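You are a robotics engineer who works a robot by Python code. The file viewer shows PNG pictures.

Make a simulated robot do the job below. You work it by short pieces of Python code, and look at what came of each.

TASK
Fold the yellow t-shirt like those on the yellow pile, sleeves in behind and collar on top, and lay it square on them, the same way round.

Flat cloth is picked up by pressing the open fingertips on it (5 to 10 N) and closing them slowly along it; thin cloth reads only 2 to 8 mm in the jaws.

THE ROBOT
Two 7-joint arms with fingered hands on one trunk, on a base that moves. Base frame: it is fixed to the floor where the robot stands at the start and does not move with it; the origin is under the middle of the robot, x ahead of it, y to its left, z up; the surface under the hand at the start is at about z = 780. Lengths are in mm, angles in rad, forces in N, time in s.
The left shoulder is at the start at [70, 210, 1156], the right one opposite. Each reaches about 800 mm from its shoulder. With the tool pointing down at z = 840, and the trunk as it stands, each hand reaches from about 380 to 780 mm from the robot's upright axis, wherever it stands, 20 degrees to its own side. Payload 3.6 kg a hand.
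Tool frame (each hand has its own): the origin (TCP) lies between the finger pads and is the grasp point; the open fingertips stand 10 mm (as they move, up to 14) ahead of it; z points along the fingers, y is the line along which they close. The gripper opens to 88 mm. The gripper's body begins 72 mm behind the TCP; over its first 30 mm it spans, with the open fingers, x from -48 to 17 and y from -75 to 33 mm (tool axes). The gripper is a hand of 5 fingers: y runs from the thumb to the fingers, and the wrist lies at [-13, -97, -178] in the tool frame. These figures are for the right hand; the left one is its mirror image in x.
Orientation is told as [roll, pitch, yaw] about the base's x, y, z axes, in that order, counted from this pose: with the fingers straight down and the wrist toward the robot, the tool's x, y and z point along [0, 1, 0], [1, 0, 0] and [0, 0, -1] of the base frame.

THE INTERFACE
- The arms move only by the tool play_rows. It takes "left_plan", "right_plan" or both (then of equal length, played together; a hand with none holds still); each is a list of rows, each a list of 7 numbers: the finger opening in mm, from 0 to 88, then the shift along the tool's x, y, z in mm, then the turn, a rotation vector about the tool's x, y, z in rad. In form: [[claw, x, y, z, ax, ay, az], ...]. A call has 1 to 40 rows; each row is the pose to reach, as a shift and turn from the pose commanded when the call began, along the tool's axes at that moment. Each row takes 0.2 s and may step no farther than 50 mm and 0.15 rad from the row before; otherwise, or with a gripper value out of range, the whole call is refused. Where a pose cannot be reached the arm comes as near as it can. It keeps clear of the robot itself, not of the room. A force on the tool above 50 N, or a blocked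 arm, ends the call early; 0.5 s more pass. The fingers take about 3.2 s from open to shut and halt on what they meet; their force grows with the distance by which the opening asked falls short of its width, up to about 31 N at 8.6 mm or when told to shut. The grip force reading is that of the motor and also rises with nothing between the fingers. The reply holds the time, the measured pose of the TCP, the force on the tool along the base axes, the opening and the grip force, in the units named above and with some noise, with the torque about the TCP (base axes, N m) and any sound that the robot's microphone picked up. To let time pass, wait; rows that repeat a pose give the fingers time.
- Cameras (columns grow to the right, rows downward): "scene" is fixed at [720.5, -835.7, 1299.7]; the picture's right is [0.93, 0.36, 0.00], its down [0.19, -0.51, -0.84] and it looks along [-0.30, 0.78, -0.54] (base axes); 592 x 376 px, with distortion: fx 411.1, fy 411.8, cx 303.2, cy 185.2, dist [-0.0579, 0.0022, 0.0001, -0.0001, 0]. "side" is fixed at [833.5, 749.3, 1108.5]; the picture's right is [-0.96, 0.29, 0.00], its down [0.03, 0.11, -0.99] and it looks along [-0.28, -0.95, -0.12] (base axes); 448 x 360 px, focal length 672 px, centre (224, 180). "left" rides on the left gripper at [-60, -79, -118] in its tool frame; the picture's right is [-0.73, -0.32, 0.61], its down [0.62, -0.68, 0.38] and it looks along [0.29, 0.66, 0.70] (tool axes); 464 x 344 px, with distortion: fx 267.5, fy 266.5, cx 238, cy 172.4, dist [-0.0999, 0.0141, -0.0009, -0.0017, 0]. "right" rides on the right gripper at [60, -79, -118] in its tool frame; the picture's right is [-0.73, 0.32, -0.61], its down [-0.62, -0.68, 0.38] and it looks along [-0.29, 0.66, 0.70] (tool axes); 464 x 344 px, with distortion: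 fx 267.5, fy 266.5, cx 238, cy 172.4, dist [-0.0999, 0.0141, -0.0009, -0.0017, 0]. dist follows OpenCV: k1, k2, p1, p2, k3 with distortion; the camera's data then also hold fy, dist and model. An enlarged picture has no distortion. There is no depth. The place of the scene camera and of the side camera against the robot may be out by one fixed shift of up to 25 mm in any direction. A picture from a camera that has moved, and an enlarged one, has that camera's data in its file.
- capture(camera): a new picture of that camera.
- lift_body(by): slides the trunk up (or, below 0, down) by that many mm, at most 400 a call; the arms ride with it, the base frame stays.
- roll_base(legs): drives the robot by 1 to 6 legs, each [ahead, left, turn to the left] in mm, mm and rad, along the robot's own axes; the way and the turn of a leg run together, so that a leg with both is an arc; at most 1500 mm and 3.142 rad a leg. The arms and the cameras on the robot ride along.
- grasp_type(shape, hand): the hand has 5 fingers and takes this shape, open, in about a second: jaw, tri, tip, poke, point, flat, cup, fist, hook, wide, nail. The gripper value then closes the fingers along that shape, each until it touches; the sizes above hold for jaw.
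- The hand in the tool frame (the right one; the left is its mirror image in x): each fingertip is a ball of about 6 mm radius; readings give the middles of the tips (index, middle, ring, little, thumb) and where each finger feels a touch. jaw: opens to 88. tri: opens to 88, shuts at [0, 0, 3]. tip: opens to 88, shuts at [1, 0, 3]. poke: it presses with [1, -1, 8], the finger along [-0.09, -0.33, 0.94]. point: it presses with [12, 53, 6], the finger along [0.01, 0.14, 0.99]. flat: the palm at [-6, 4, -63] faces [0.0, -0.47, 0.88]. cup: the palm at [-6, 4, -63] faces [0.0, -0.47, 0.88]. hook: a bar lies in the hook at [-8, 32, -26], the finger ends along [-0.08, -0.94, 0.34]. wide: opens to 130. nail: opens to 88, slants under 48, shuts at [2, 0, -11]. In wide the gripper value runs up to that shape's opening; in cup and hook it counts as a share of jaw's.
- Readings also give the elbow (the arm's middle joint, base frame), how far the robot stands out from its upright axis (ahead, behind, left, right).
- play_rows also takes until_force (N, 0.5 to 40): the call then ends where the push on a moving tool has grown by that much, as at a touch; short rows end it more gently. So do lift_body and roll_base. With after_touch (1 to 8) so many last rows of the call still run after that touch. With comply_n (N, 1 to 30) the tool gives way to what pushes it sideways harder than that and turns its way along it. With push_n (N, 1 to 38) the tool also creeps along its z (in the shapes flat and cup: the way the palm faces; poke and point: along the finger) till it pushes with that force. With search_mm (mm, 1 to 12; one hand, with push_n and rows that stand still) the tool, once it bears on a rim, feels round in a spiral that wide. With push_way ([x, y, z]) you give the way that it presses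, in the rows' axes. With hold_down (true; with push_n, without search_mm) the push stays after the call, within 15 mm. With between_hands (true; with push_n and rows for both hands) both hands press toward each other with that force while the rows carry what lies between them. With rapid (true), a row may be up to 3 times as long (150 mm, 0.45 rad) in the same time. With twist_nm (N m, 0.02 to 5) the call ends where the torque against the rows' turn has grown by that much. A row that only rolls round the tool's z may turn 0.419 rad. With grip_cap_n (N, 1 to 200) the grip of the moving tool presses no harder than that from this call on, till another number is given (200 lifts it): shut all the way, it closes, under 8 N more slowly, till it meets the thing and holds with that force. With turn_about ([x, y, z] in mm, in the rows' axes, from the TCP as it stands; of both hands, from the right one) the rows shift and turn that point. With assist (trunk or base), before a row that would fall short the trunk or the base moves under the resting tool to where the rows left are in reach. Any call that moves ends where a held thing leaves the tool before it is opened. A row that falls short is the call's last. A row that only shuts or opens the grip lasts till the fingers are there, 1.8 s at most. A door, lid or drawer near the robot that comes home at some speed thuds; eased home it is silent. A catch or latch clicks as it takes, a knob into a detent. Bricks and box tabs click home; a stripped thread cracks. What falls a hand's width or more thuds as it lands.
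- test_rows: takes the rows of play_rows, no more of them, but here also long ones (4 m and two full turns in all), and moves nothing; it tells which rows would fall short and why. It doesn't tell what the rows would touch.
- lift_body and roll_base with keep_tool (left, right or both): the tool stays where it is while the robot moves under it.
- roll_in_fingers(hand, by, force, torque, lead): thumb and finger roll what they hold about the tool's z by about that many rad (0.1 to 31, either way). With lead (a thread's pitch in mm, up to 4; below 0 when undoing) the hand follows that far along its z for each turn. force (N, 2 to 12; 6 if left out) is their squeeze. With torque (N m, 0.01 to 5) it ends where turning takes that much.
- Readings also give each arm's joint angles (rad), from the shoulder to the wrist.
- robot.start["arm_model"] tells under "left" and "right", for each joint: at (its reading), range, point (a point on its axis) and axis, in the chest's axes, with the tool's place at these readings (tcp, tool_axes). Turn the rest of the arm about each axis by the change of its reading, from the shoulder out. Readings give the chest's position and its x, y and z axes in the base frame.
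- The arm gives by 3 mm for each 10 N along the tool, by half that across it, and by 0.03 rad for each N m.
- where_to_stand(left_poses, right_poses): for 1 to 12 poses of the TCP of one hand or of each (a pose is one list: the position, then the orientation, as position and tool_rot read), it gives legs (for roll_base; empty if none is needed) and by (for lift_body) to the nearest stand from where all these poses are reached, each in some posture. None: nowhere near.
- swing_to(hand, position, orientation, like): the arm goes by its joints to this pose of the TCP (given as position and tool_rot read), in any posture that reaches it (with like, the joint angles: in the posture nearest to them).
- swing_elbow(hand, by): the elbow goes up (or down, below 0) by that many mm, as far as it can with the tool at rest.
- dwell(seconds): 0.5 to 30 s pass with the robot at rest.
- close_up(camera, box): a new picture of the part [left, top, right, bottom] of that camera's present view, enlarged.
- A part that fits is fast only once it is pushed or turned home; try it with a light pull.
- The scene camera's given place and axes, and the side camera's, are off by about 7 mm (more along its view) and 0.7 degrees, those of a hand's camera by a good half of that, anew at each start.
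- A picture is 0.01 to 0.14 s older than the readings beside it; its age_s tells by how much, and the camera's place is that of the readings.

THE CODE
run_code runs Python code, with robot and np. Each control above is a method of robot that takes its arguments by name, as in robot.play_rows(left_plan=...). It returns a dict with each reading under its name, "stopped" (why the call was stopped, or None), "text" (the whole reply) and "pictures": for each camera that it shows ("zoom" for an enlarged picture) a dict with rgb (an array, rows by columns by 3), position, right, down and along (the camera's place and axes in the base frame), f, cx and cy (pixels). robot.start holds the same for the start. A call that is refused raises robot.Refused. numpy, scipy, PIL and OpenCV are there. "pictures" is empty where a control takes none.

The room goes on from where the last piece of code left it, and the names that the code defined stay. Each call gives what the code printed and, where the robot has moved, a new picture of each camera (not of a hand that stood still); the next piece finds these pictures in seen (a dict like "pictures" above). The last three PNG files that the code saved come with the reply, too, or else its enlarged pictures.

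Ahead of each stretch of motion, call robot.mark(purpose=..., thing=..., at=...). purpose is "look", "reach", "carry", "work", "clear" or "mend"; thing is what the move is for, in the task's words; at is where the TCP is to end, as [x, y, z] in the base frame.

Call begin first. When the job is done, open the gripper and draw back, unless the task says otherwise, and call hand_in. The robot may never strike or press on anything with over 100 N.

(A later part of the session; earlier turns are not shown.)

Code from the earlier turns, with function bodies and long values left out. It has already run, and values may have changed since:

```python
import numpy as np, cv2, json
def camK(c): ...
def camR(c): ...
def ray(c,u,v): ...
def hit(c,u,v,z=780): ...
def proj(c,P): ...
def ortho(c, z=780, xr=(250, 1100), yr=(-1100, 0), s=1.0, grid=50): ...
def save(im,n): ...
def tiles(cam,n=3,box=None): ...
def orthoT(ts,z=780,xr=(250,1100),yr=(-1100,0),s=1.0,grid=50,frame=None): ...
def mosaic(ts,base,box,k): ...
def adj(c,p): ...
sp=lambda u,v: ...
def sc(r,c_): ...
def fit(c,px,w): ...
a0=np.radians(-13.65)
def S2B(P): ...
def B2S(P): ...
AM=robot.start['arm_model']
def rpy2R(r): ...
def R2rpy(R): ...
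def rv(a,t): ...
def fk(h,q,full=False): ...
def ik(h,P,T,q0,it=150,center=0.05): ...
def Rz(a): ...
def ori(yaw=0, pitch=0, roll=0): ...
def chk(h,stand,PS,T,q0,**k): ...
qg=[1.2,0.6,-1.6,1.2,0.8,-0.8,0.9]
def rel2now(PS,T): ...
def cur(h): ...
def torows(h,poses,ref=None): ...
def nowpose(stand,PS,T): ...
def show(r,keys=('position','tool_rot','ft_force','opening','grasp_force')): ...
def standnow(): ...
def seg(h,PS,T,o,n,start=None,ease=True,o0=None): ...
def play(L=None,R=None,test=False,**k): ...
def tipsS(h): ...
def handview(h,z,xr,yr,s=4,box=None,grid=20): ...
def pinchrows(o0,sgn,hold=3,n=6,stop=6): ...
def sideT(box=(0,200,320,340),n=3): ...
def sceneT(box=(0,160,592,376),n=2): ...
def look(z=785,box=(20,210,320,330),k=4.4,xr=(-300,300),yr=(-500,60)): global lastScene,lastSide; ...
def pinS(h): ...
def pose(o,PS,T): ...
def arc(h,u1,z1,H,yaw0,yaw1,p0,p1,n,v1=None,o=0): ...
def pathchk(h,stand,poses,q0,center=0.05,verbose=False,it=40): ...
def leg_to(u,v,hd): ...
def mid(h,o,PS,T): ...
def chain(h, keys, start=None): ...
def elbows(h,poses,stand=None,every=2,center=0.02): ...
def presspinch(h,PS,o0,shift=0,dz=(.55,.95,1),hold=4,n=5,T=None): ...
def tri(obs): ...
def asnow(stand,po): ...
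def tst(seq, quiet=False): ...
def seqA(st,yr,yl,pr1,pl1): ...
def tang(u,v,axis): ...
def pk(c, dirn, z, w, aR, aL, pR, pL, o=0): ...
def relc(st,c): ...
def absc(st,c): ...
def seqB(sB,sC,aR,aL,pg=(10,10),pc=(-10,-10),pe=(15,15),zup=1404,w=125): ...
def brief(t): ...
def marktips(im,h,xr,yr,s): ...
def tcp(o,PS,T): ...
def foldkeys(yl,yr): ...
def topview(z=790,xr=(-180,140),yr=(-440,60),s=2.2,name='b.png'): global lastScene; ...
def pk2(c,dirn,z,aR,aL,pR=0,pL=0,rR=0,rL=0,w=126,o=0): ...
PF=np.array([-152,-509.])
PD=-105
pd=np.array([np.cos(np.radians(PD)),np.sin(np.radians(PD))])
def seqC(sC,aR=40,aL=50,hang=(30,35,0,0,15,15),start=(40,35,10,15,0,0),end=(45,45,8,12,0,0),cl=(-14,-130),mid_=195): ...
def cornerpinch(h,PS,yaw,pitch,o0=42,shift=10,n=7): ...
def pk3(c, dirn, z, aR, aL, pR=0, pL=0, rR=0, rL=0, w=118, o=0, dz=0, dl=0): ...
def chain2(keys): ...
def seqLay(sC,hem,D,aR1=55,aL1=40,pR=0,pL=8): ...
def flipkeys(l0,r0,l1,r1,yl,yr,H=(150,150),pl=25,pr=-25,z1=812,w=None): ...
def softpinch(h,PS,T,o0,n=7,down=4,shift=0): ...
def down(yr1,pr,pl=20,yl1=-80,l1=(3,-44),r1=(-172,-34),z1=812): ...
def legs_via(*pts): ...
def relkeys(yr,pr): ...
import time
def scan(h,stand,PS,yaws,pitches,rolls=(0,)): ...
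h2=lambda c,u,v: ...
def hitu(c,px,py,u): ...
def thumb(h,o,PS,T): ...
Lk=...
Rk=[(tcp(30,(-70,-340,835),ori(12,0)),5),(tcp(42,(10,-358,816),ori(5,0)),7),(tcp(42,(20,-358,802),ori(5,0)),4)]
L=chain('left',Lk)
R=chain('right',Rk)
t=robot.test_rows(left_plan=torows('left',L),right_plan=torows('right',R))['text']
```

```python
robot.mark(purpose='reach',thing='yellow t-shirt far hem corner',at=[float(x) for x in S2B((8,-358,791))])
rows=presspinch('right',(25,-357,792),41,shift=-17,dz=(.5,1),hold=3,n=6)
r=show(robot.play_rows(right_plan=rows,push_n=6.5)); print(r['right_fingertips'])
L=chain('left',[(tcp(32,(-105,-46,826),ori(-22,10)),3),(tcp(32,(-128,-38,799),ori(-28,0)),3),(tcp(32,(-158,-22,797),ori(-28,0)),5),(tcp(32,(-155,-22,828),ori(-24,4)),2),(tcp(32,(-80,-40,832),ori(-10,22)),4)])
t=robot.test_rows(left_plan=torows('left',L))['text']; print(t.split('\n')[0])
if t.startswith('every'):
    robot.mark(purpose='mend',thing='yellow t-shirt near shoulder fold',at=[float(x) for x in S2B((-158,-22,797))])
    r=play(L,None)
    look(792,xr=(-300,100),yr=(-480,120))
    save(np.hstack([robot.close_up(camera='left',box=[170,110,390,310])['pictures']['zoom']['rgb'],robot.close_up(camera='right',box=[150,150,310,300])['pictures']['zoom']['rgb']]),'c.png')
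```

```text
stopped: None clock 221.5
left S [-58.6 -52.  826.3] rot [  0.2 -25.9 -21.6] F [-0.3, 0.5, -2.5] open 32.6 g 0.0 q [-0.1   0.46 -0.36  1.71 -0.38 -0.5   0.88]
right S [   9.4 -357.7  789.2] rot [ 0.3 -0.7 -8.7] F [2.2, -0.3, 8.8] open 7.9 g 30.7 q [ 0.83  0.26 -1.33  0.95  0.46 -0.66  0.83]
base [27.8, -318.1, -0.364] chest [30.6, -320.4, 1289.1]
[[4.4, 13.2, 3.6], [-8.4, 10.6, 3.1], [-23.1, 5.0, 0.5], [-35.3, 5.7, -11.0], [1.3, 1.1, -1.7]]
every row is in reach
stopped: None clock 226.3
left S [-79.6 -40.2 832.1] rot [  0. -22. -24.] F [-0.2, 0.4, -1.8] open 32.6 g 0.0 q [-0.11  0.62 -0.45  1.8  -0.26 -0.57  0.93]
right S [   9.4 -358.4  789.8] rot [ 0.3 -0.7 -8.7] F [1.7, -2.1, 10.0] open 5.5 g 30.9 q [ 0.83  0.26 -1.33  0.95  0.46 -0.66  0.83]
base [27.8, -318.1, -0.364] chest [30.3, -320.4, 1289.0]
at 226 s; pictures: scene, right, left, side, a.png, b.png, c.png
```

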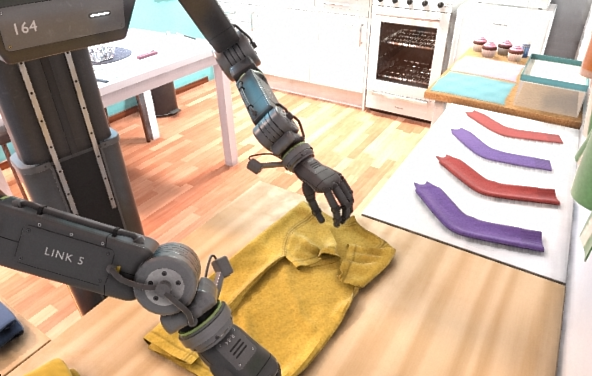

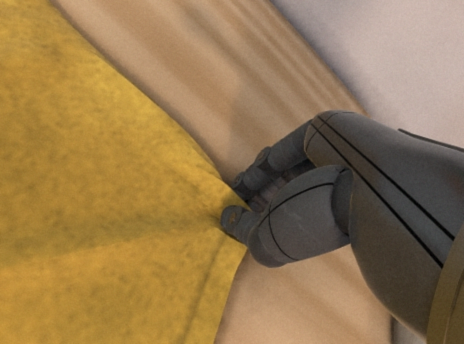

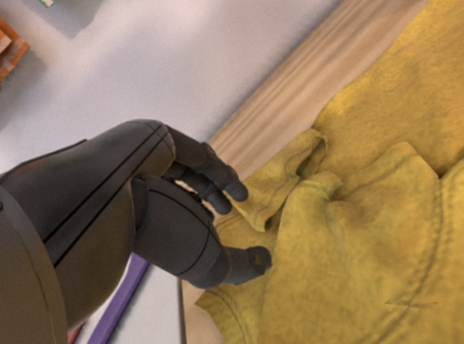

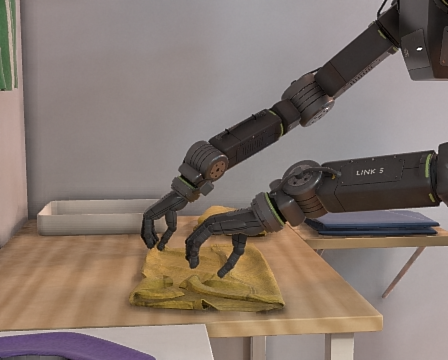

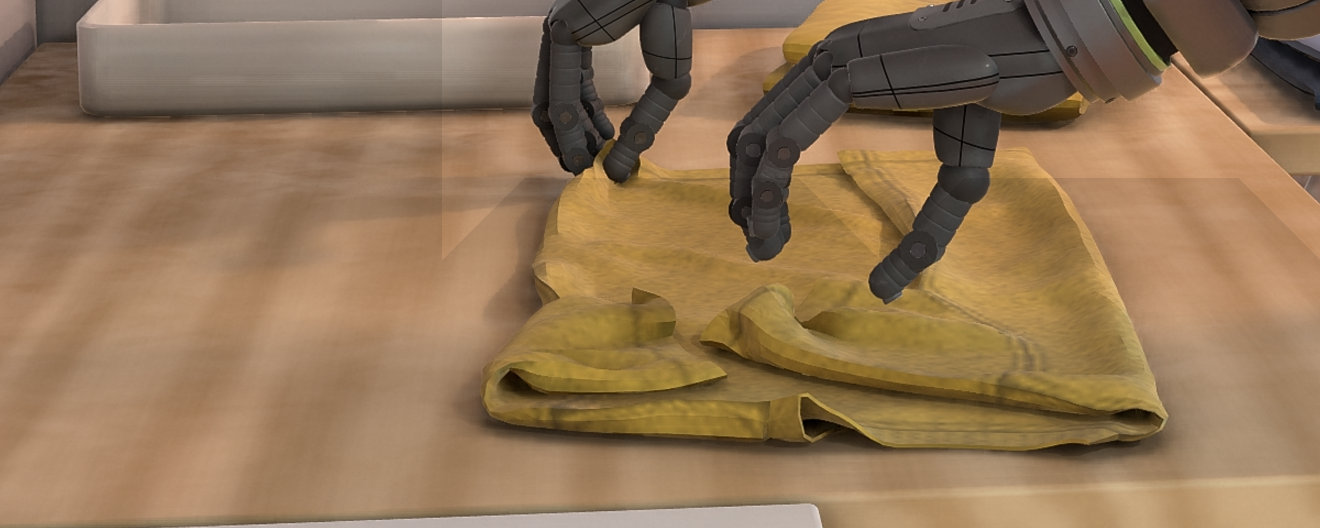

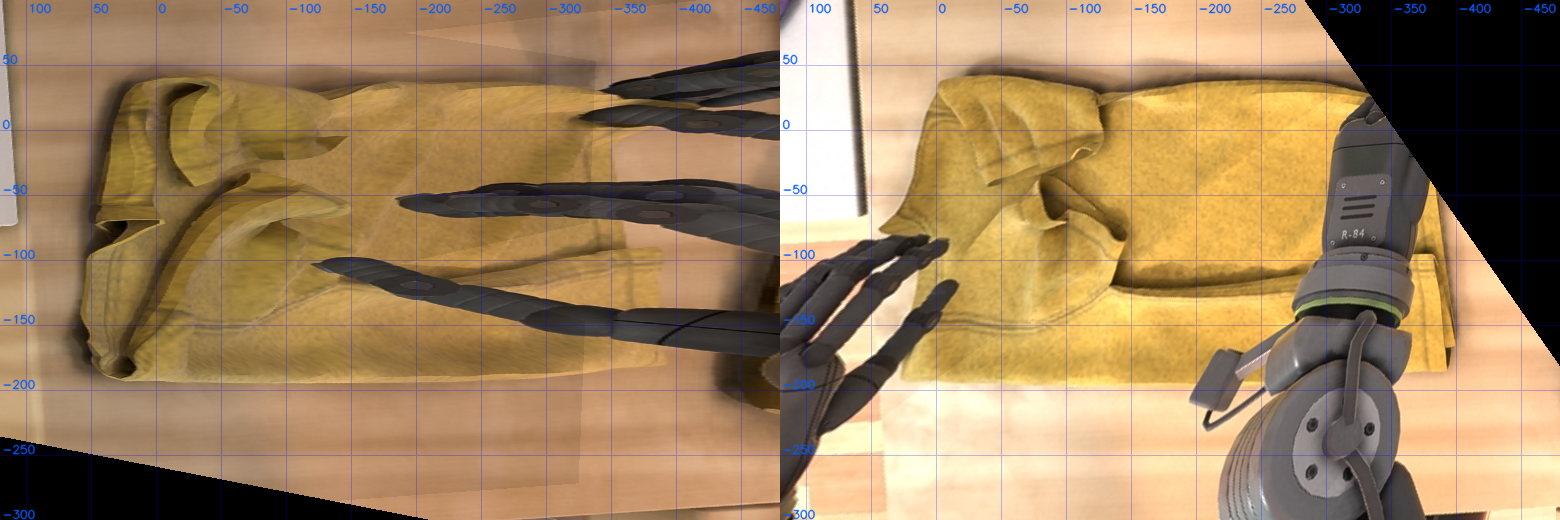

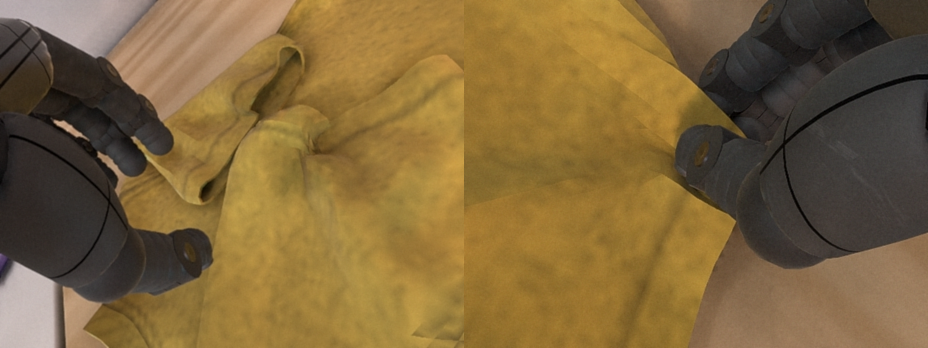

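```python
T=ori(-6,22)
L=chain('left',[(thumb('left',32,(-60,-43,812),T),3),(thumb('left',32,(-54,-44,791.5),T),3),(thumb('left',30,(-38,-45,791),T),3)])
p=B2S(L[-1][1]); y=Rz(-a0)@T[:,1]
L+=[tcp(30*(1-i/5),p-y*14*i/5,T) for i in range(1,6)]; L+=[L[-1]]*2
t=robot.test_rows(left_plan=torows('left',L))['text']; print(t.split('\n')[0],B2S(L[-1][1]))
if t.startswith('every'):
    robot.mark(purpose='reach',thing='yellow t-shirt far cuff',at=[float(x) for x in L[-1][1]])
    r=play(L,None); print(tipsS('left').round(),r['left_fingertips'])
    save(robot.close_up(camera='left',box=[150,130,330,310])['pictures']['zoom']['rgb'],'a.png')
    save(robot.close_up(camera='side',box=[120,235,230,320])['pictures']['zoom']['rgb'],'b.png')
    save(robot.close_up(camera='scene',box=[290,205,410,295])['pictures']['zoom']['rgb'],'c.png')
```

```text
every row is in reach [-31.37 -45.7  795.85]
stopped: None clock 230.1
left S [-31.3 -46.2 796. ] rot [ -0.1 -21.9 -19.4] F [-0.1, 0.5, -1.5] open 0.0 g 31.2 q [ 0.04  0.47 -0.46  1.52 -0.34 -0.51  0.95]
right S [   9.3 -358.4  789.8] rot [ 0.3 -0.7 -8.7] F [1.4, -1.8, 9.4] open 5.3 g 31.3 q [ 0.83  0.26 -1.33  0.95  0.46 -0.66  0.83]
base [27.8, -318.1, -0.364] chest [30.4, -320.6, 1289.2]
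[[-31. -53. 793.]
 [-30. -36. 793.]
 [-30. -22. 796.]
 [-30. -11. 806.]
 [-27. -45. 797.]] [[-6.6, -0.2, 3.1], [10.5, -0.4, 2.6], [24.2, -0.8, 0.1], [34.8, 1.2, -9.9], [1.2, 4.3, 0.9]]
at 231 s; pictures: scene, left, side, a.png, b.png, c.png
```

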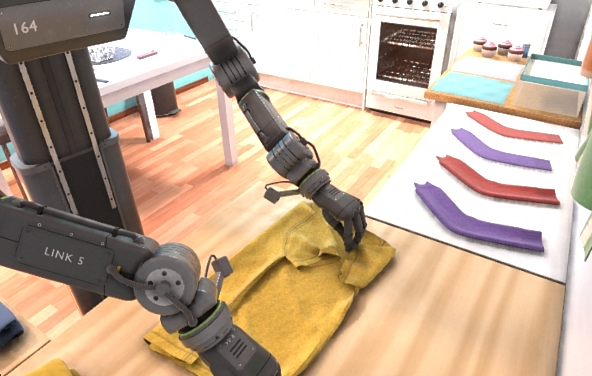

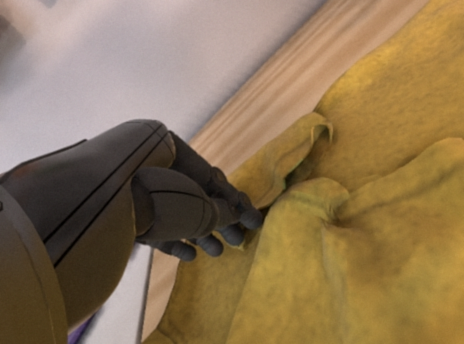

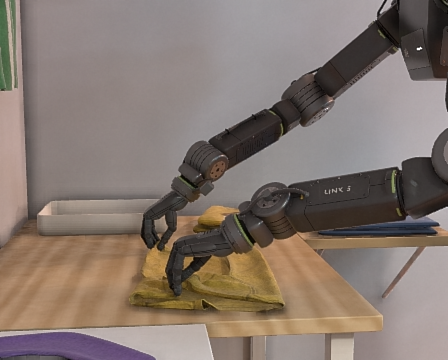

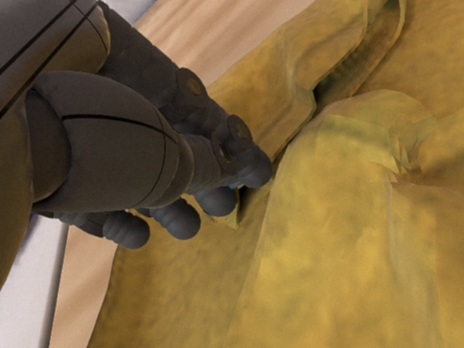

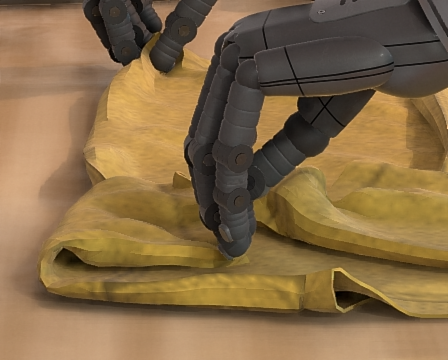

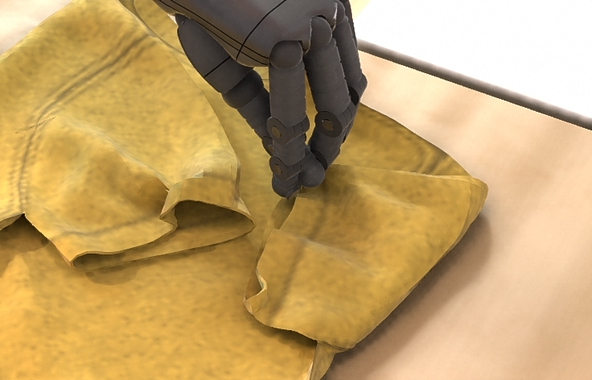

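```python
T=ori(-4,0)
L=chain('left',[(tcp(12,(-26,-48,815),ori(-5,14)),3),(tcp(36,(-5,-50,812),T),5),(tcp(36,(-3,-50,795),T),3)])
y=Rz(-a0)@T[:,1]; p=B2S(L[-1][1])
L+=[tcp(36*(1-i/7),p-y*15*i/7,T) for i in range(1,8)]; L+=[L[-1]]*2
t=robot.test_rows(left_plan=torows('left',L))['text']; print(t.split('\n')[0],B2S(L[-1][1]))
if t.startswith('every'):
    robot.mark(purpose='mend',thing='yellow t-shirt far cuff',at=[float(x) for x in L[-1][1]])
    r=play(L,None); print(tipsS('left').round(),r['left_fingertips'])
    save(robot.close_up(camera='left',box=[150,130,330,310])['pictures']['zoom']['rgb'],'a.png')
    save(robot.close_up(camera='side',box=[120,235,230,320])['pictures']['zoom']['rgb'],'b.png')
    save(robot.close_up(camera='scene',box=[290,205,410,295])['pictures']['zoom']['rgb'],'c.png')
```

```text
every row is in reach [-17.96 -48.95 795.  ]
stopped: None clock 237.5
left S [-17.2 -48.7 795.8] rot [  0.1  -0.4 -17.5] F [0.4, -0.8, 0.5] open 0.0 g 31.2 q [ 0.34  0.54 -0.66  1.43  0.22 -0.88  0.7 ]
right S [   9.3 -358.3  789.8] rot [ 0.3 -0.7 -8.7] F [1.6, -1.8, 10.3] open 5.3 g 31.4 q [ 0.83  0.26 -1.33  0.95  0.46 -0.66  0.83]
base [27.8, -318.1, -0.364] chest [30.6, -320.7, 1289.1]
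[[-15. -54. 792.]
 [-15. -40. 791.]
 [-17. -26. 795.]
 [-14. -14. 806.]
 [-21. -48. 793.]] [[-5.0, 2.5, 3.4], [9.1, 1.5, 4.4], [22.9, -1.1, 1.1], [34.8, 1.2, -9.9], [0.4, -3.9, 3.1]]
at 238 s; pictures: scene, left, side, a.png, b.png, c.png
```

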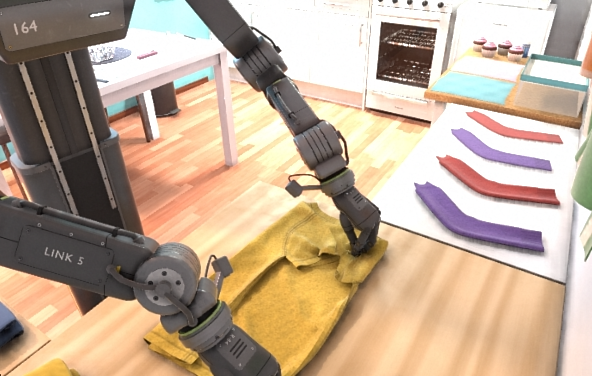

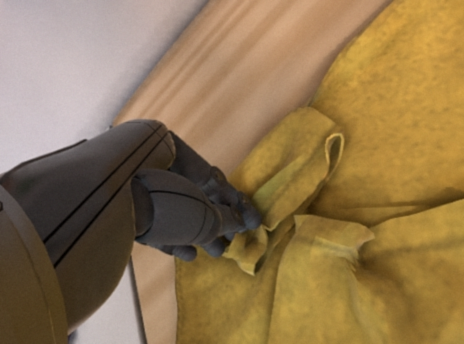

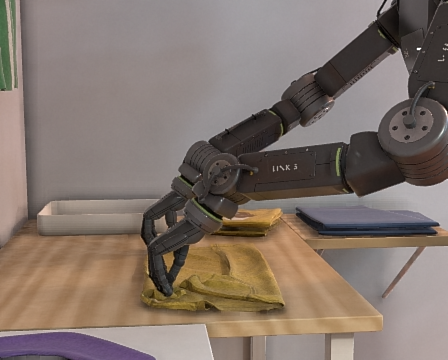

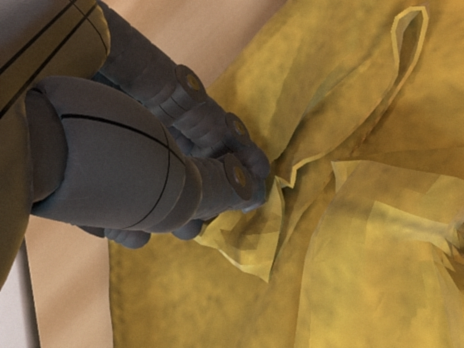

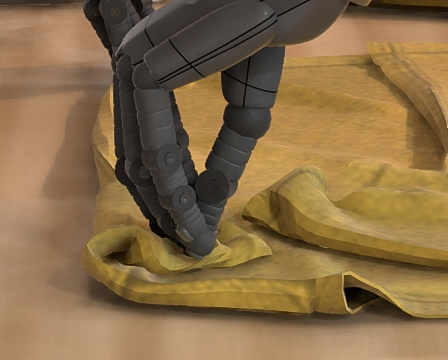

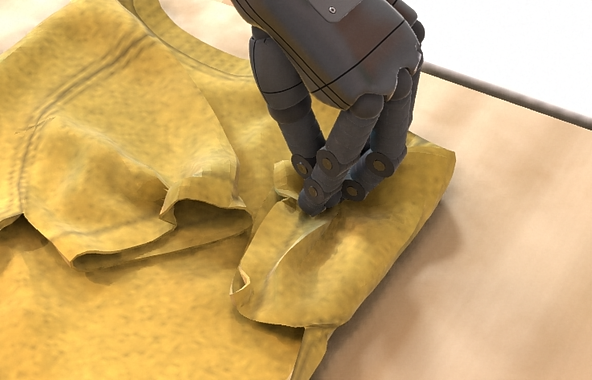

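```python
robot.mark(purpose='work',thing='yellow t-shirt far side fold',at=[float(x) for x in S2B((-160,-48,812))])
L,R=chain2([((tcp(0,(-22,-48,820),ori(-4,3)),tcp(0,(7,-358,806),ori(5,2))),4)])
r=play(L,R)
save(np.hstack([robot.close_up(camera='left',box=[150,130,330,310])['pictures']['zoom']['rgb'],robot.close_up(camera='right',box=[150,150,310,300])['pictures']['zoom']['rgb']]),'a.png')
save(robot.close_up(camera='side',box=[120,235,230,320])['pictures']['zoom']['rgb'],'b.png')
save(robot.close_up(camera='scene',box=[290,205,410,295])['pictures']['zoom']['rgb'],'c.png')
```

```text
stopped: None clock 239.7
left S [-21.6 -48.2 818.8] rot [ -0.2  -2.6 -18. ] F [0.1, -0.2, -0.5] open 0.0 g 31.1 q [ 0.3   0.58 -0.63  1.55  0.21 -0.92  0.73]
right S [   5.6 -357.8  801.1] rot [-0.1 -1.  -8.7] F [0.3, -0.3, -0.1] open 0.5 g 30.6 q [ 0.83  0.3  -1.32  1.05  0.42 -0.71  0.86]
base [27.8, -318.0, -0.364] chest [32.1, -321.0, 1289.0]
at 240 s; pictures: scene, right, left, side, a.png, b.png, c.png
```

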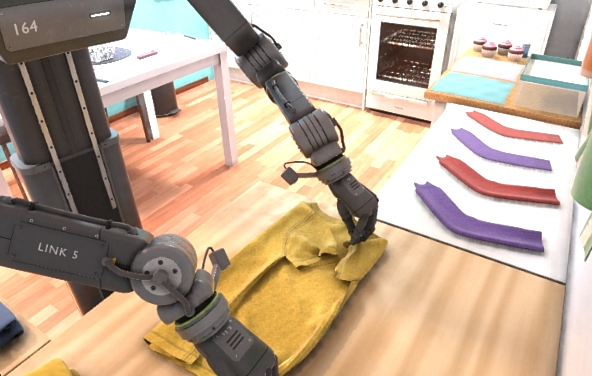

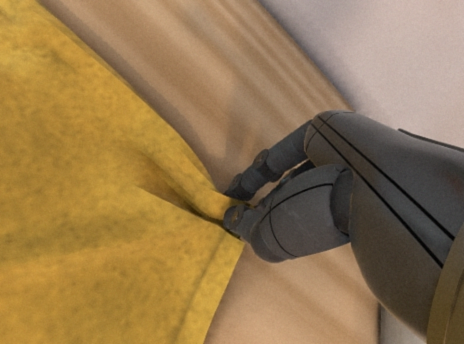

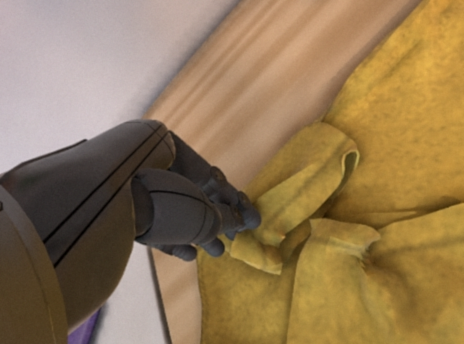

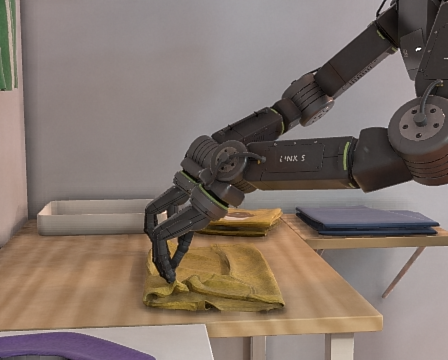

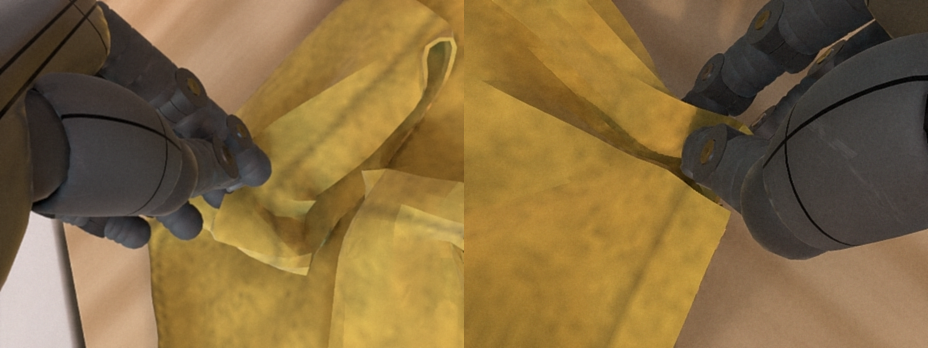

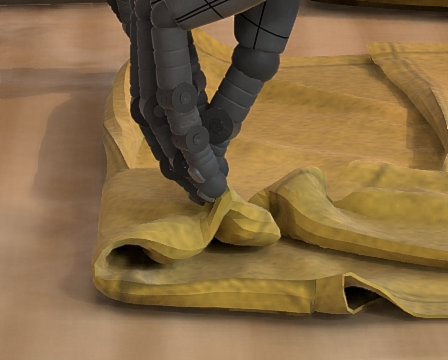

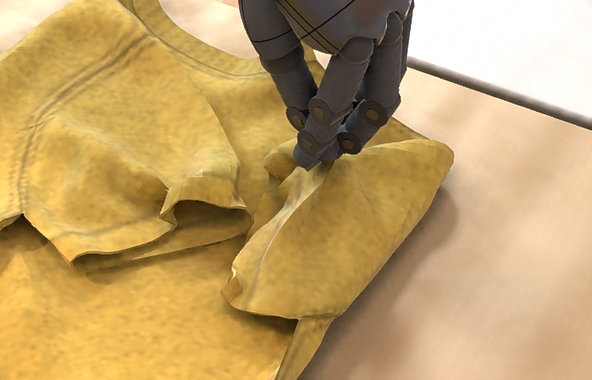

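```python
keys=[((pose(0,(-38,-49,832),ori(-5,6)),pose(0,(3,-357,820),ori(5,8))),3),
((pose(0,(-72,-50,840),ori(-7,12)),pose(0,(-18,-357,829),ori(5,15))),3),
((pose(0,(-108,-51,834),ori(-9,18)),pose(0,(-42,-357,822),ori(5,22))),3),
((pose(0,(-128,-52,820),ori(-10,22)),pose(0,(-56,-357,806),ori(5,27))),4)]
L,R=chain2(keys)
t=robot.test_rows(left_plan=torows('left',L),right_plan=torows('right',R))['text']; print(t.split('\n')[0])
if t.startswith('every'):
    r=play(L,R)
    look(792,xr=(-300,100),yr=(-480,120))
    save(robot.close_up(camera='scene',box=[225,175,405,295])['pictures']['zoom']['rgb'],'c.png')
```

```text
every row is in reach
stopped: None clock 247.9
left S [-133.6  -51.1  819.8] rot [  0.1 -22.3 -23.5] F [0.1, 0.1, -2.0] open 0.0 g 31.0 q [-0.27  0.61 -0.45  1.9  -0.48 -0.58  1.07]
right S [ -61.6 -357.4  805.2] rot [ -0.1 -27.1  -8.5] F [0.4, -0.2, -0.7] open 0.0 g 31.2 q [ 0.4   0.47 -1.11  1.45 -0.63 -0.64  1.48]
base [27.8, -318.1, -0.364] chest [30.5, -320.7, 1289.3]
at 251 s; pictures: scene, right, left, side, a.png, b.png, c.png
```

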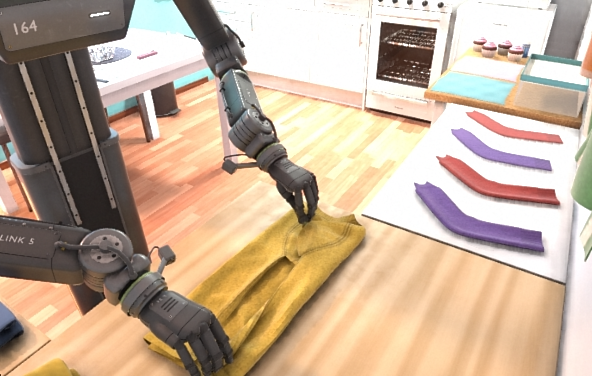

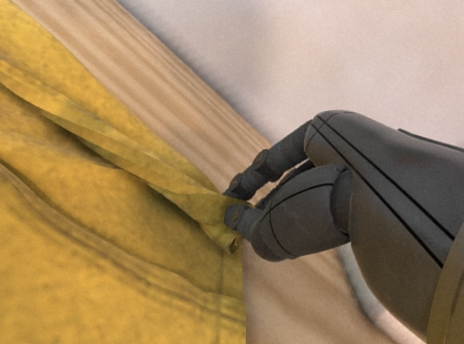

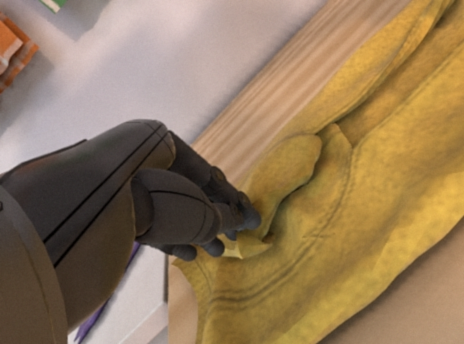

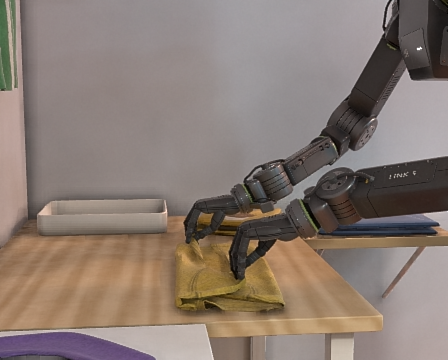

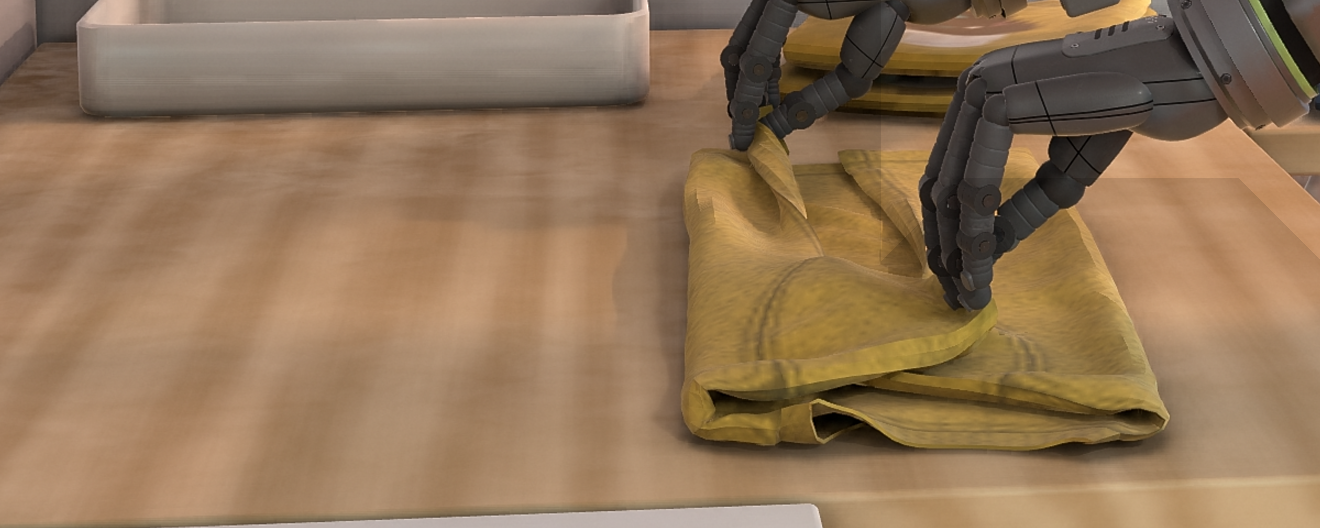

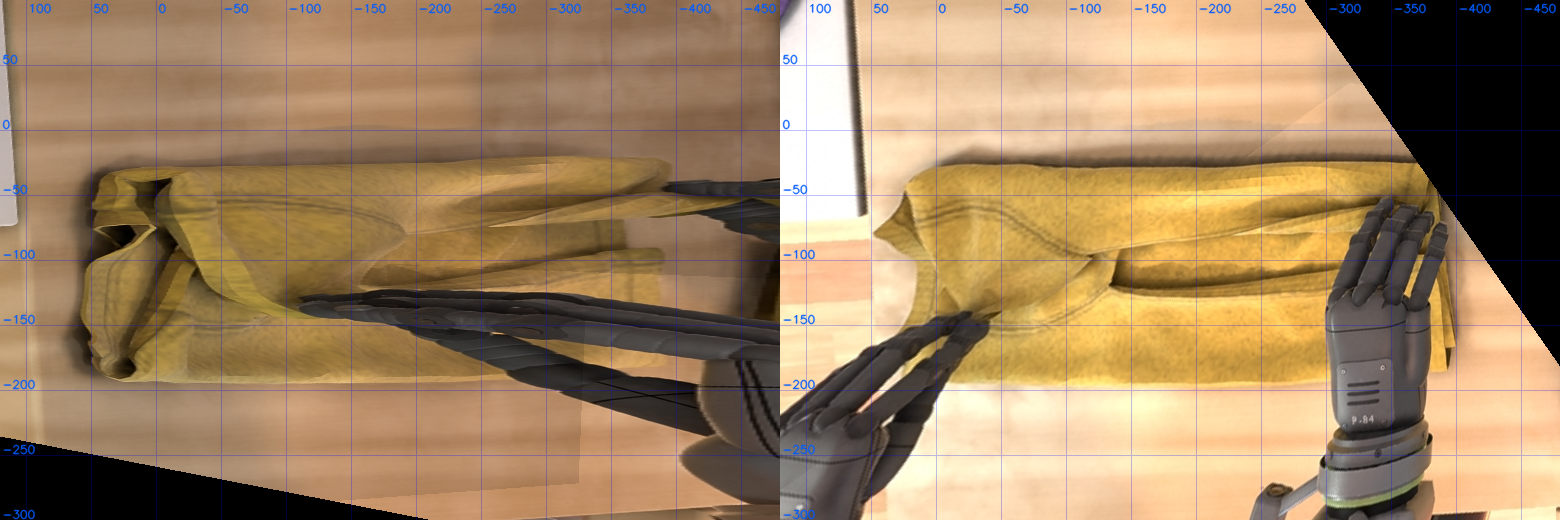

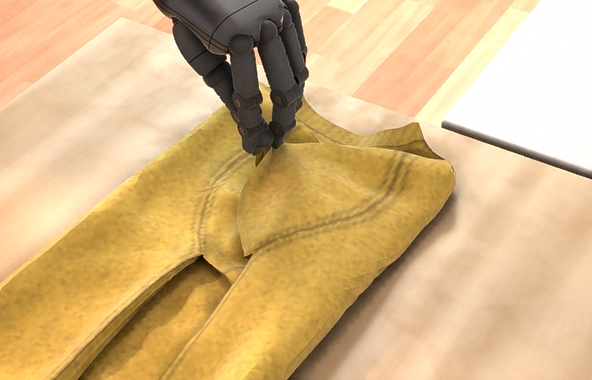

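```python
keys=[((pose(16,(-132,-52,818),ori(-12,16)),pose(18,(-64,-357,806),ori(3,18))),4),
((tcp(20,(-140,-60,845),ori(-20,8)),tcp(20,(-72,-358,824),ori(0,6))),3)]
L,R=chain2(keys)
t=robot.test_rows(left_plan=torows('left',L),right_plan=torows('right',R))['text']; print(t.split('\n')[0])
if t.startswith('every'):
    robot.mark(purpose='clear',thing='yellow t-shirt far side fold',at=[float(x) for x in S2B((-140,-60,845))])
    r=play(L,R)
    look(795,xr=(-300,100),yr=(-480,120))
    save(np.hstack([robot.close_up(camera='left',box=[150,80,400,330])['pictures']['zoom']['rgb'],robot.close_up(camera='right',box=[80,110,330,340])['pictures']['zoom']['rgb']]),'c.png')
```

```text
every row is in reach
stopped: None clock 257.2
left S [-140.3  -60.   844.8] rot [  0.   -8.  -33.4] F [0.3, 0.8, -1.0] open 21.1 g 0.0 q [-0.01  0.86 -0.67  2.02  0.09 -0.79  0.82]
right S [ -72.1 -358.1  824.3] rot [  0.1  -6.3 -13.7] F [-0.2, -0.1, -0.4] open 20.9 g 0.1 q [ 0.59  0.49 -1.19  1.56  0.06 -0.96  1.11]
base [27.8, -318.1, -0.364] chest [30.9, -320.6, 1289.3]
at 257 s; pictures: scene, right, left, side, a.png, b.png, c.png
```

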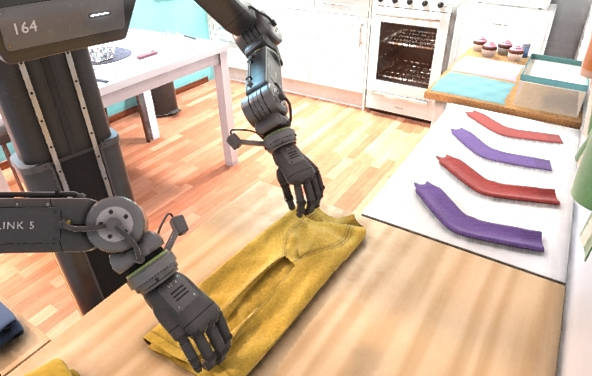

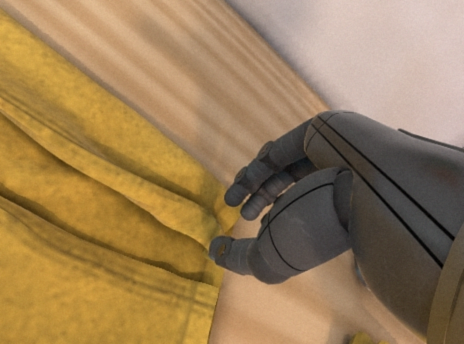

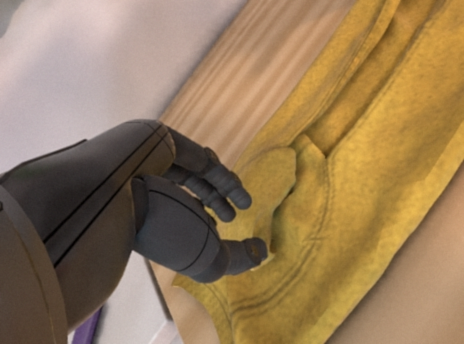

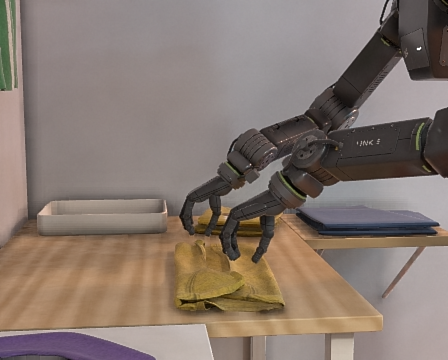

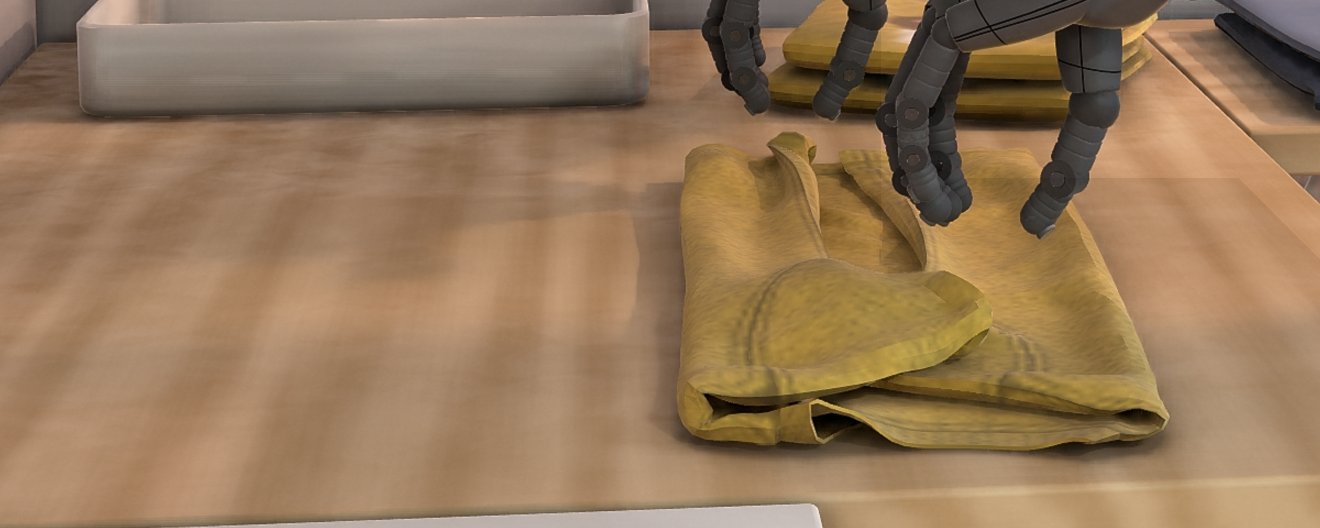

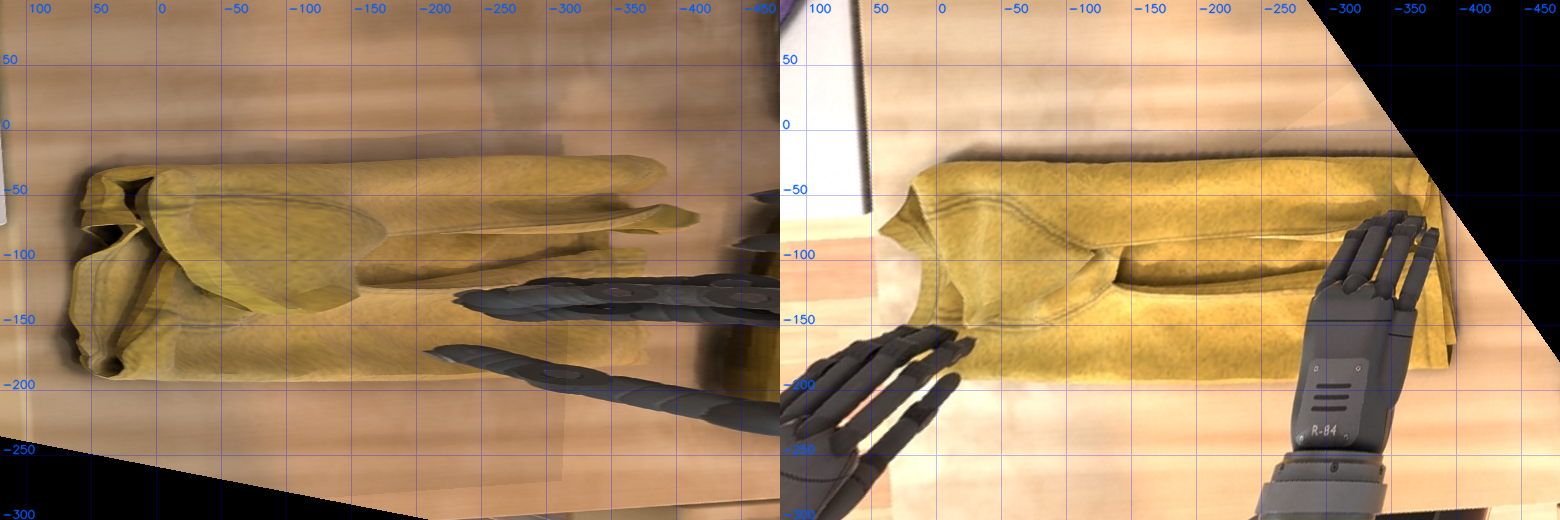

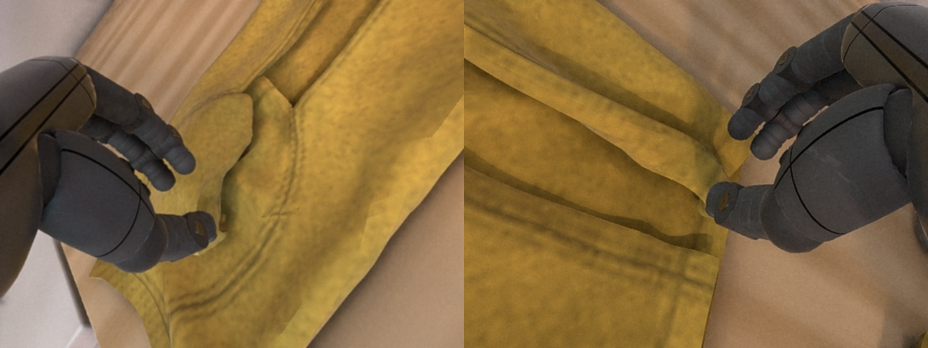

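```python
print(PF,PD,pd)
pdv=np.array([np.cos(np.radians(PD)),np.sin(np.radians(PD))]); nv=np.array([-pdv[1],pdv[0]])
def PP(a,b,z): return np.r_[np.array(PF[:2])+a*pdv+b*nv,z]
print(nv,PP(187,58,825),PP(187,-58,825),PP(-195,68,790),PP(-195,-68,790))
RG={h:np.array(AM[h]['range']) for h in('left','right')}
def evalpath(stand,seq,verbose=False):
    worst=9; out=[]
    for hi,h in enumerate(('left','right')):
        q=np.array(qg,float)
        for k,ps in enumerate(seq):
            PS,T=ps[hi]
            q,e,er,el=chk(h,stand,PS,T,q,it=60 if k==0 else 40)
            m=np.minimum(q-RG[h][:,0],RG[h][:,1]-q); m[3]=min(m[3],q[3]-0.3)
            sc=m.min()-e/20-er*5
            if h=='right': sc=min(sc,(el[1]+700)/200)
            if verbose: print(h,k,np.round(PS),q.round(2),round(e,1),round(er,3),el.round(),round(sc,2))
            worst=min(worst,sc)
    return worst
def seqs(yl,yr):
    s1=[(((-48,-360,790),ori(yl+12)),((-158,-368,790),ori(yr+12))),((PP(20,58,1000),ori(yl)),(PP(20,-58,1000),ori(yr))),((PP(187,58,825),ori(yl,-10)),(PP(187,-58,825),ori(yr,-10)))]
    s2=[((PP(-190,64,790),ori(yl,10)),(PP(-190,-64,790),ori(yr,10))),((PP(0,64,985),ori(yl)),(PP(0,-64,985),ori(yr))),((PP(165,64,860),ori(yl,-25)),(PP(165,-64,860),ori(yr,-25)))]
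    return s1,s2
t0=time.time()
s1,s2=seqs(-122,-55)
evalpath((-545,-200,-48,1290),s1+s2,True); print(time.time()-t0)
```

```text
[-152. -509.] -105 [-0.26 -0.97]
[ 0.97 -0.26] [-144.38 -704.64  825.  ] [-256.42 -674.62  825.  ] [ -35.85 -338.24  790.  ] [-167.21 -303.04  790.  ]
left 0 [ -48 -360  790] [ 0.79  0.97 -1.52  1.39  1.94 -0.47 -1.14] 0.0 0.0 [ -72.  -56. 1151.] 0.92
left 1 [-101. -543. 1000.] [ 1.3   0.68 -1.52  1.47  1.75 -0.89 -0.66] 0.0 0.0 [ -50. -179. 1223.] 0.53
left 2 [-144. -705.  825.] [ 1.07 -0.27 -1.45  0.04  1.79 -0.89 -1.22] 71.3 0.024 [-254. -370. 1154.] -3.94
left 3 [ -41. -342.  790.] [ 0.79  0.4  -0.92  0.04  2.1  -1.35 -2.2 ] 50.6 0.111 [-121. -206. 1098.] -3.34
left 4 [ -90. -526.  985.] [ 1.3   0.04 -1.14  0.04  1.8  -1.39 -1.47] 81.6 0.183 [-152. -341. 1222.] -5.25
left 5 [-133. -685.  860.] [ 1.15 -0.13 -1.52  0.41  1.45 -1.05 -0.77] 55.2 0.033 [-209. -359. 1170.] -2.81
right 0 [-158 -368  790] [ 0.66 -0.19 -1.66  1.15  0.04 -1.29  1.58] 0.0 0.0 [-469. -466. 1057.] 0.13
right 1 [-213. -513. 1000.] [ 1.7   0.12 -2.07  1.9   0.91 -1.34  2.11] 0.0 0.0 [-458. -625. 1318.] 0.07
right 2 [-256. -675.  825.] [ 1.3   0.37 -2.1   1.34  0.82 -0.83  1.61] 0.0 0.0 [-532. -657. 1198.] 0.22
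right 3 [-165. -309.  790.] [ 0.31 -0.39 -1.45  0.95 -0.56 -1.4   1.68] 2.3 0.002 [-490. -358. 1032.] -0.11
right 4 [-214. -492.  985.] [-0.03 -0.39 -0.57  1.92 -0.7  -1.4   0.45] 23.0 0.1 [-547. -313. 1012.] -1.64
right 5 [-257. -652.  860.] [ 0.48 -0.39  0.21  1.21 -0.46 -1.4   0.07] 18.7 0.032 [-466. -433. 1051.] -1.08
0.198777437210083
at 257 s; pictures: none, as the robot has not moved
```

```python
def sc1(h,stand,PS,T):
    q,e,er,el=chk(h,stand,PS,T,np.array(qg,float),it=50)
    m=np.minimum(q-RG[h][:,0],RG[h][:,1]-q); m[3]=min(m[3],q[3]-0.4)
    sc=m.min()-e/20-er*5
    if h=='right': sc=min(sc,(el[1]+710)/200)
    return sc
res=[]
t0=time.time()
for u in (-545,):
  for v in (-190,-230,-270):
    for hd in (-35,-45,-55,-65):
      for zc in (1200,1250,1300):
        st_=(u,v,hd,zc)
        a=min(sc1('left',st_,PP(187,58,825),ori(-112,-5)),sc1('left',st_,PP(165,64,860),ori(-112,-22)))
        b=sc1('right',st_,PP(-190,-64,790),ori(-45,10))
        c=sc1('right',st_,(-158,-368,790),ori(-35,0))
        d=min(sc1('right',st_,PP(187,-58,825),ori(-50,-5)),sc1('right',st_,PP(165,-64,860),ori(-50,-22)))
        e=sc1('right',st_,PP(0,-64,985),ori(-48,0))
        res.append((min(a,b,c,d,e),st_,np.round([a,b,c,d,e],2)))
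res.sort(key=lambda x:-x[0])
for x in res[:14]: print(round(x[0],2),x[1],x[2])
print(time.time()-t0)
```

```text
-0.32 (-545, -230, -55, 1250) [ 0.3  -0.32  0.11  0.2   0.12]
-0.81 (-545, -270, -45, 1250) [ 0.27 -0.81  0.03 -0.14  0.1 ]
-0.86 (-545, -190, -65, 1200) [ 0.31 -0.86  0.04  0.21  0.15]
-0.96 (-545, -190, -55, 1250) [-0.96  0.04  0.17  0.26  0.11]
-1.0 (-545, -230, -55, 1200) [ 0.3  -1.    0.04  0.14  0.14]
-1.23 (-545, -270, -55, 1200) [ 0.33 -1.23 -0.16 -0.05  0.14]
-1.37 (-545, -190, -55, 1200) [-0.31 -1.37  0.06  0.21  0.15]
-1.46 (-545, -230, -45, 1250) [-1.37 -1.46  0.04  0.04  0.1 ]
-1.46 (-545, -270, -45, 1300) [-0.26 -1.46  0.14 -0.06  0.07]
-1.76 (-545, -270, -55, 1250) [ 0.4  -1.76  0.03  0.02  0.1 ]
-1.78 (-545, -190, -65, 1250) [ 0.32 -1.78  0.02  0.27  0.11]
-1.93 (-545, -230, -65, 1200) [ 0.34 -1.93 -0.32  0.19  0.14]
-1.96 (-545, -230, -45, 1200) [-0.54 -1.96  0.01 -0.01  0.13]
-2.02 (-545, -230, -55, 1300) [-0.09 -2.02  0.07  0.29  0.08]
4.866635084152222
at 257 s; pictures: none, as the robot has not moved
```

```python
for stB in ((-545,-222,-56,1255),(-542,-228,-56,1250)):
    seq=[(stB,tcp(42,(-50,-345,840),ori(-72)),tcp(42,(-178,-368,827),ori(-8))),
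     (stB,tcp(42,(-48,-362,790),ori(-96)),tcp(42,(-170,-358,790),ori(-34)))]
    for a,b,z,rot,p in((-140,14,830,-2,0),(-80,24,890,-8,0),(0,18,920,-14,-5),(70,6,915,-16,-10),(125,0,875,-16,-15),(165,0,828,-16,-15)):
        n_=np.array([np.cos(np.radians(1+rot)),np.sin(np.radians(1+rot)),0]); c_=PP(a,b,z)
        seq.append((stB,pose(0,c_+54*n_,ori(-96+rot,p)),pose(0,c_-54*n_,ori(-34+rot,p*.6))))
    print(stB,tst(seq,True))
L,R=chain2([((tcp(30,(-105,-170,872),ori(-42)),tcp(32,(-150,-364,856),ori(-4))),5),((tcp(42,(-52,-338,872),ori(-72)),tcp(42,(-180,-366,862),ori(-8))),6)])
print(robot.test_rows(left_plan=torows('left',L),right_plan=torows('right',R))['text'])
print(leg_to(-543,-226,-56))
```

```text
(-545, -222, -56, 1255) right hand would fall short: row 2 (row 2: the arm would meet the robot's body; short by 5.0 mm and 0.052 rad; another posture of the arm reaches the last pose; with assist the robot looks for a place from which the rows are in reach)
(-542, -228, -56, 1250) right hand would fall short: row 2 (row 2: the arm would meet the robot's body; short by 5.0 mm and 0.052 rad; another posture of the arm reaches the last pose; with assist the robot looks for a place from which the rows are in reach)
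every row is in reach
left fingertips at the last pose, as now bent (base frame): [[512.0, -585.0, 869.0], [526.0, -584.0, 869.0], [540.0, -583.0, 872.0], [553.0, -584.0, 882.0], [515.0, -552.0, 870.0]]
right fingertips at the last pose, as now bent (base frame): [[403.0, -568.0, 859.0], [397.0, -580.0, 859.0], [393.0, -594.0, 862.0], [390.0, -606.0, 872.0], [371.0, -560.0, 860.0]]
[43.4570491362494, 8.90096307747385, -0.8509753405687098]
at 257 s; pictures: scene, side
```

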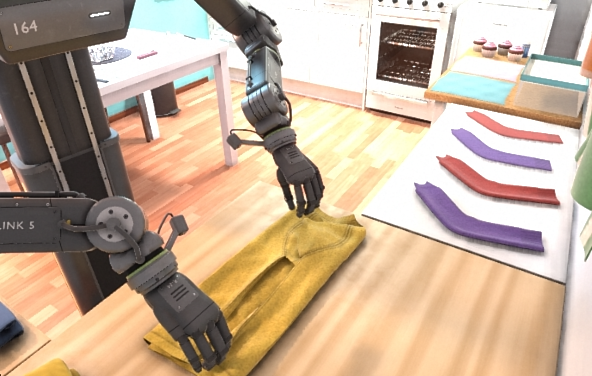

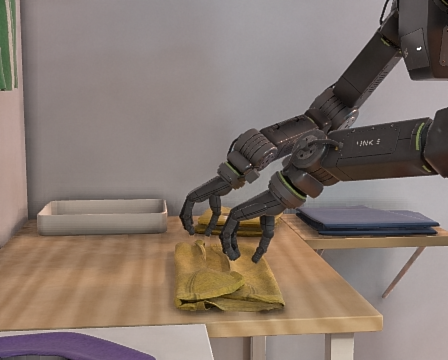

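```python
def hemseq(stB,yl,yr):
    seq=[(stB,tcp(42,(-50,-345,840),ori(-72)),tcp(42,(-178,-368,827),ori(-8))),
     (stB,tcp(42,(-48,-362,790),ori(yl)),tcp(42,(-170,-358,790),ori(yr)))]
    for a,b,z,rot,p in((-140,14,830,-2,0),(-80,24,890,-8,0),(0,18,920,-14,-5),(70,6,915,-16,-10),(125,0,875,-16,-15),(165,0,828,-16,-15),(185,0,828,-16,-10)):
        n_=np.array([np.cos(np.radians(1+rot)),np.sin(np.radians(1+rot)),0]); c_=PP(a,b,z)
        seq.append((stB,pose(0,c_+54*n_,ori(yl+rot,p)),pose(0,c_-54*n_,ori(yr+rot,p*.6))))
    return seq
for stB in ((-543,-222,-56,1255),(-540,-210,-56,1255),(-540,-222,-52,1255),(-543,-222,-55,1275),(-535,-205,-54,1260)):
    for yl,yr in((-96,-34),(-94,-26)):
        print(stB,yl,yr,tst(hemseq(stB,yl,yr),True)[:170].replace('\n',' | '))
```

```text
(-543, -222, -56, 1255) -96 -34 right hand would fall short: row 2 (row 2: the arm would meet the robot's body; short by 5.0 mm and 0.052 rad; another posture of the arm reaches the last pose; with assi
(-543, -222, -56, 1255) -94 -26 every row is in reach
(-540, -210, -56, 1255) -96 -34 every row is in reach
(-540, -210, -56, 1255) -94 -26 every row is in reach
(-540, -222, -52, 1255) -96 -34 every row is in reach
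(-540, -222, -52, 1255) -94 -26 every row is in reach
(-543, -222, -55, 1275) -96 -34 right hand would fall short: row 2 (row 2: the arm would meet the robot's body; short by 5.0 mm and 0.052 rad; another posture of the arm reaches the last pose; with assi
(-543, -222, -55, 1275) -94 -26 every row is in reach
(-535, -205, -54, 1260) -96 -34 every row is in reach
(-535, -205, -54, 1260) -94 -26 every row is in reach
at 257 s; pictures: scene, side
```

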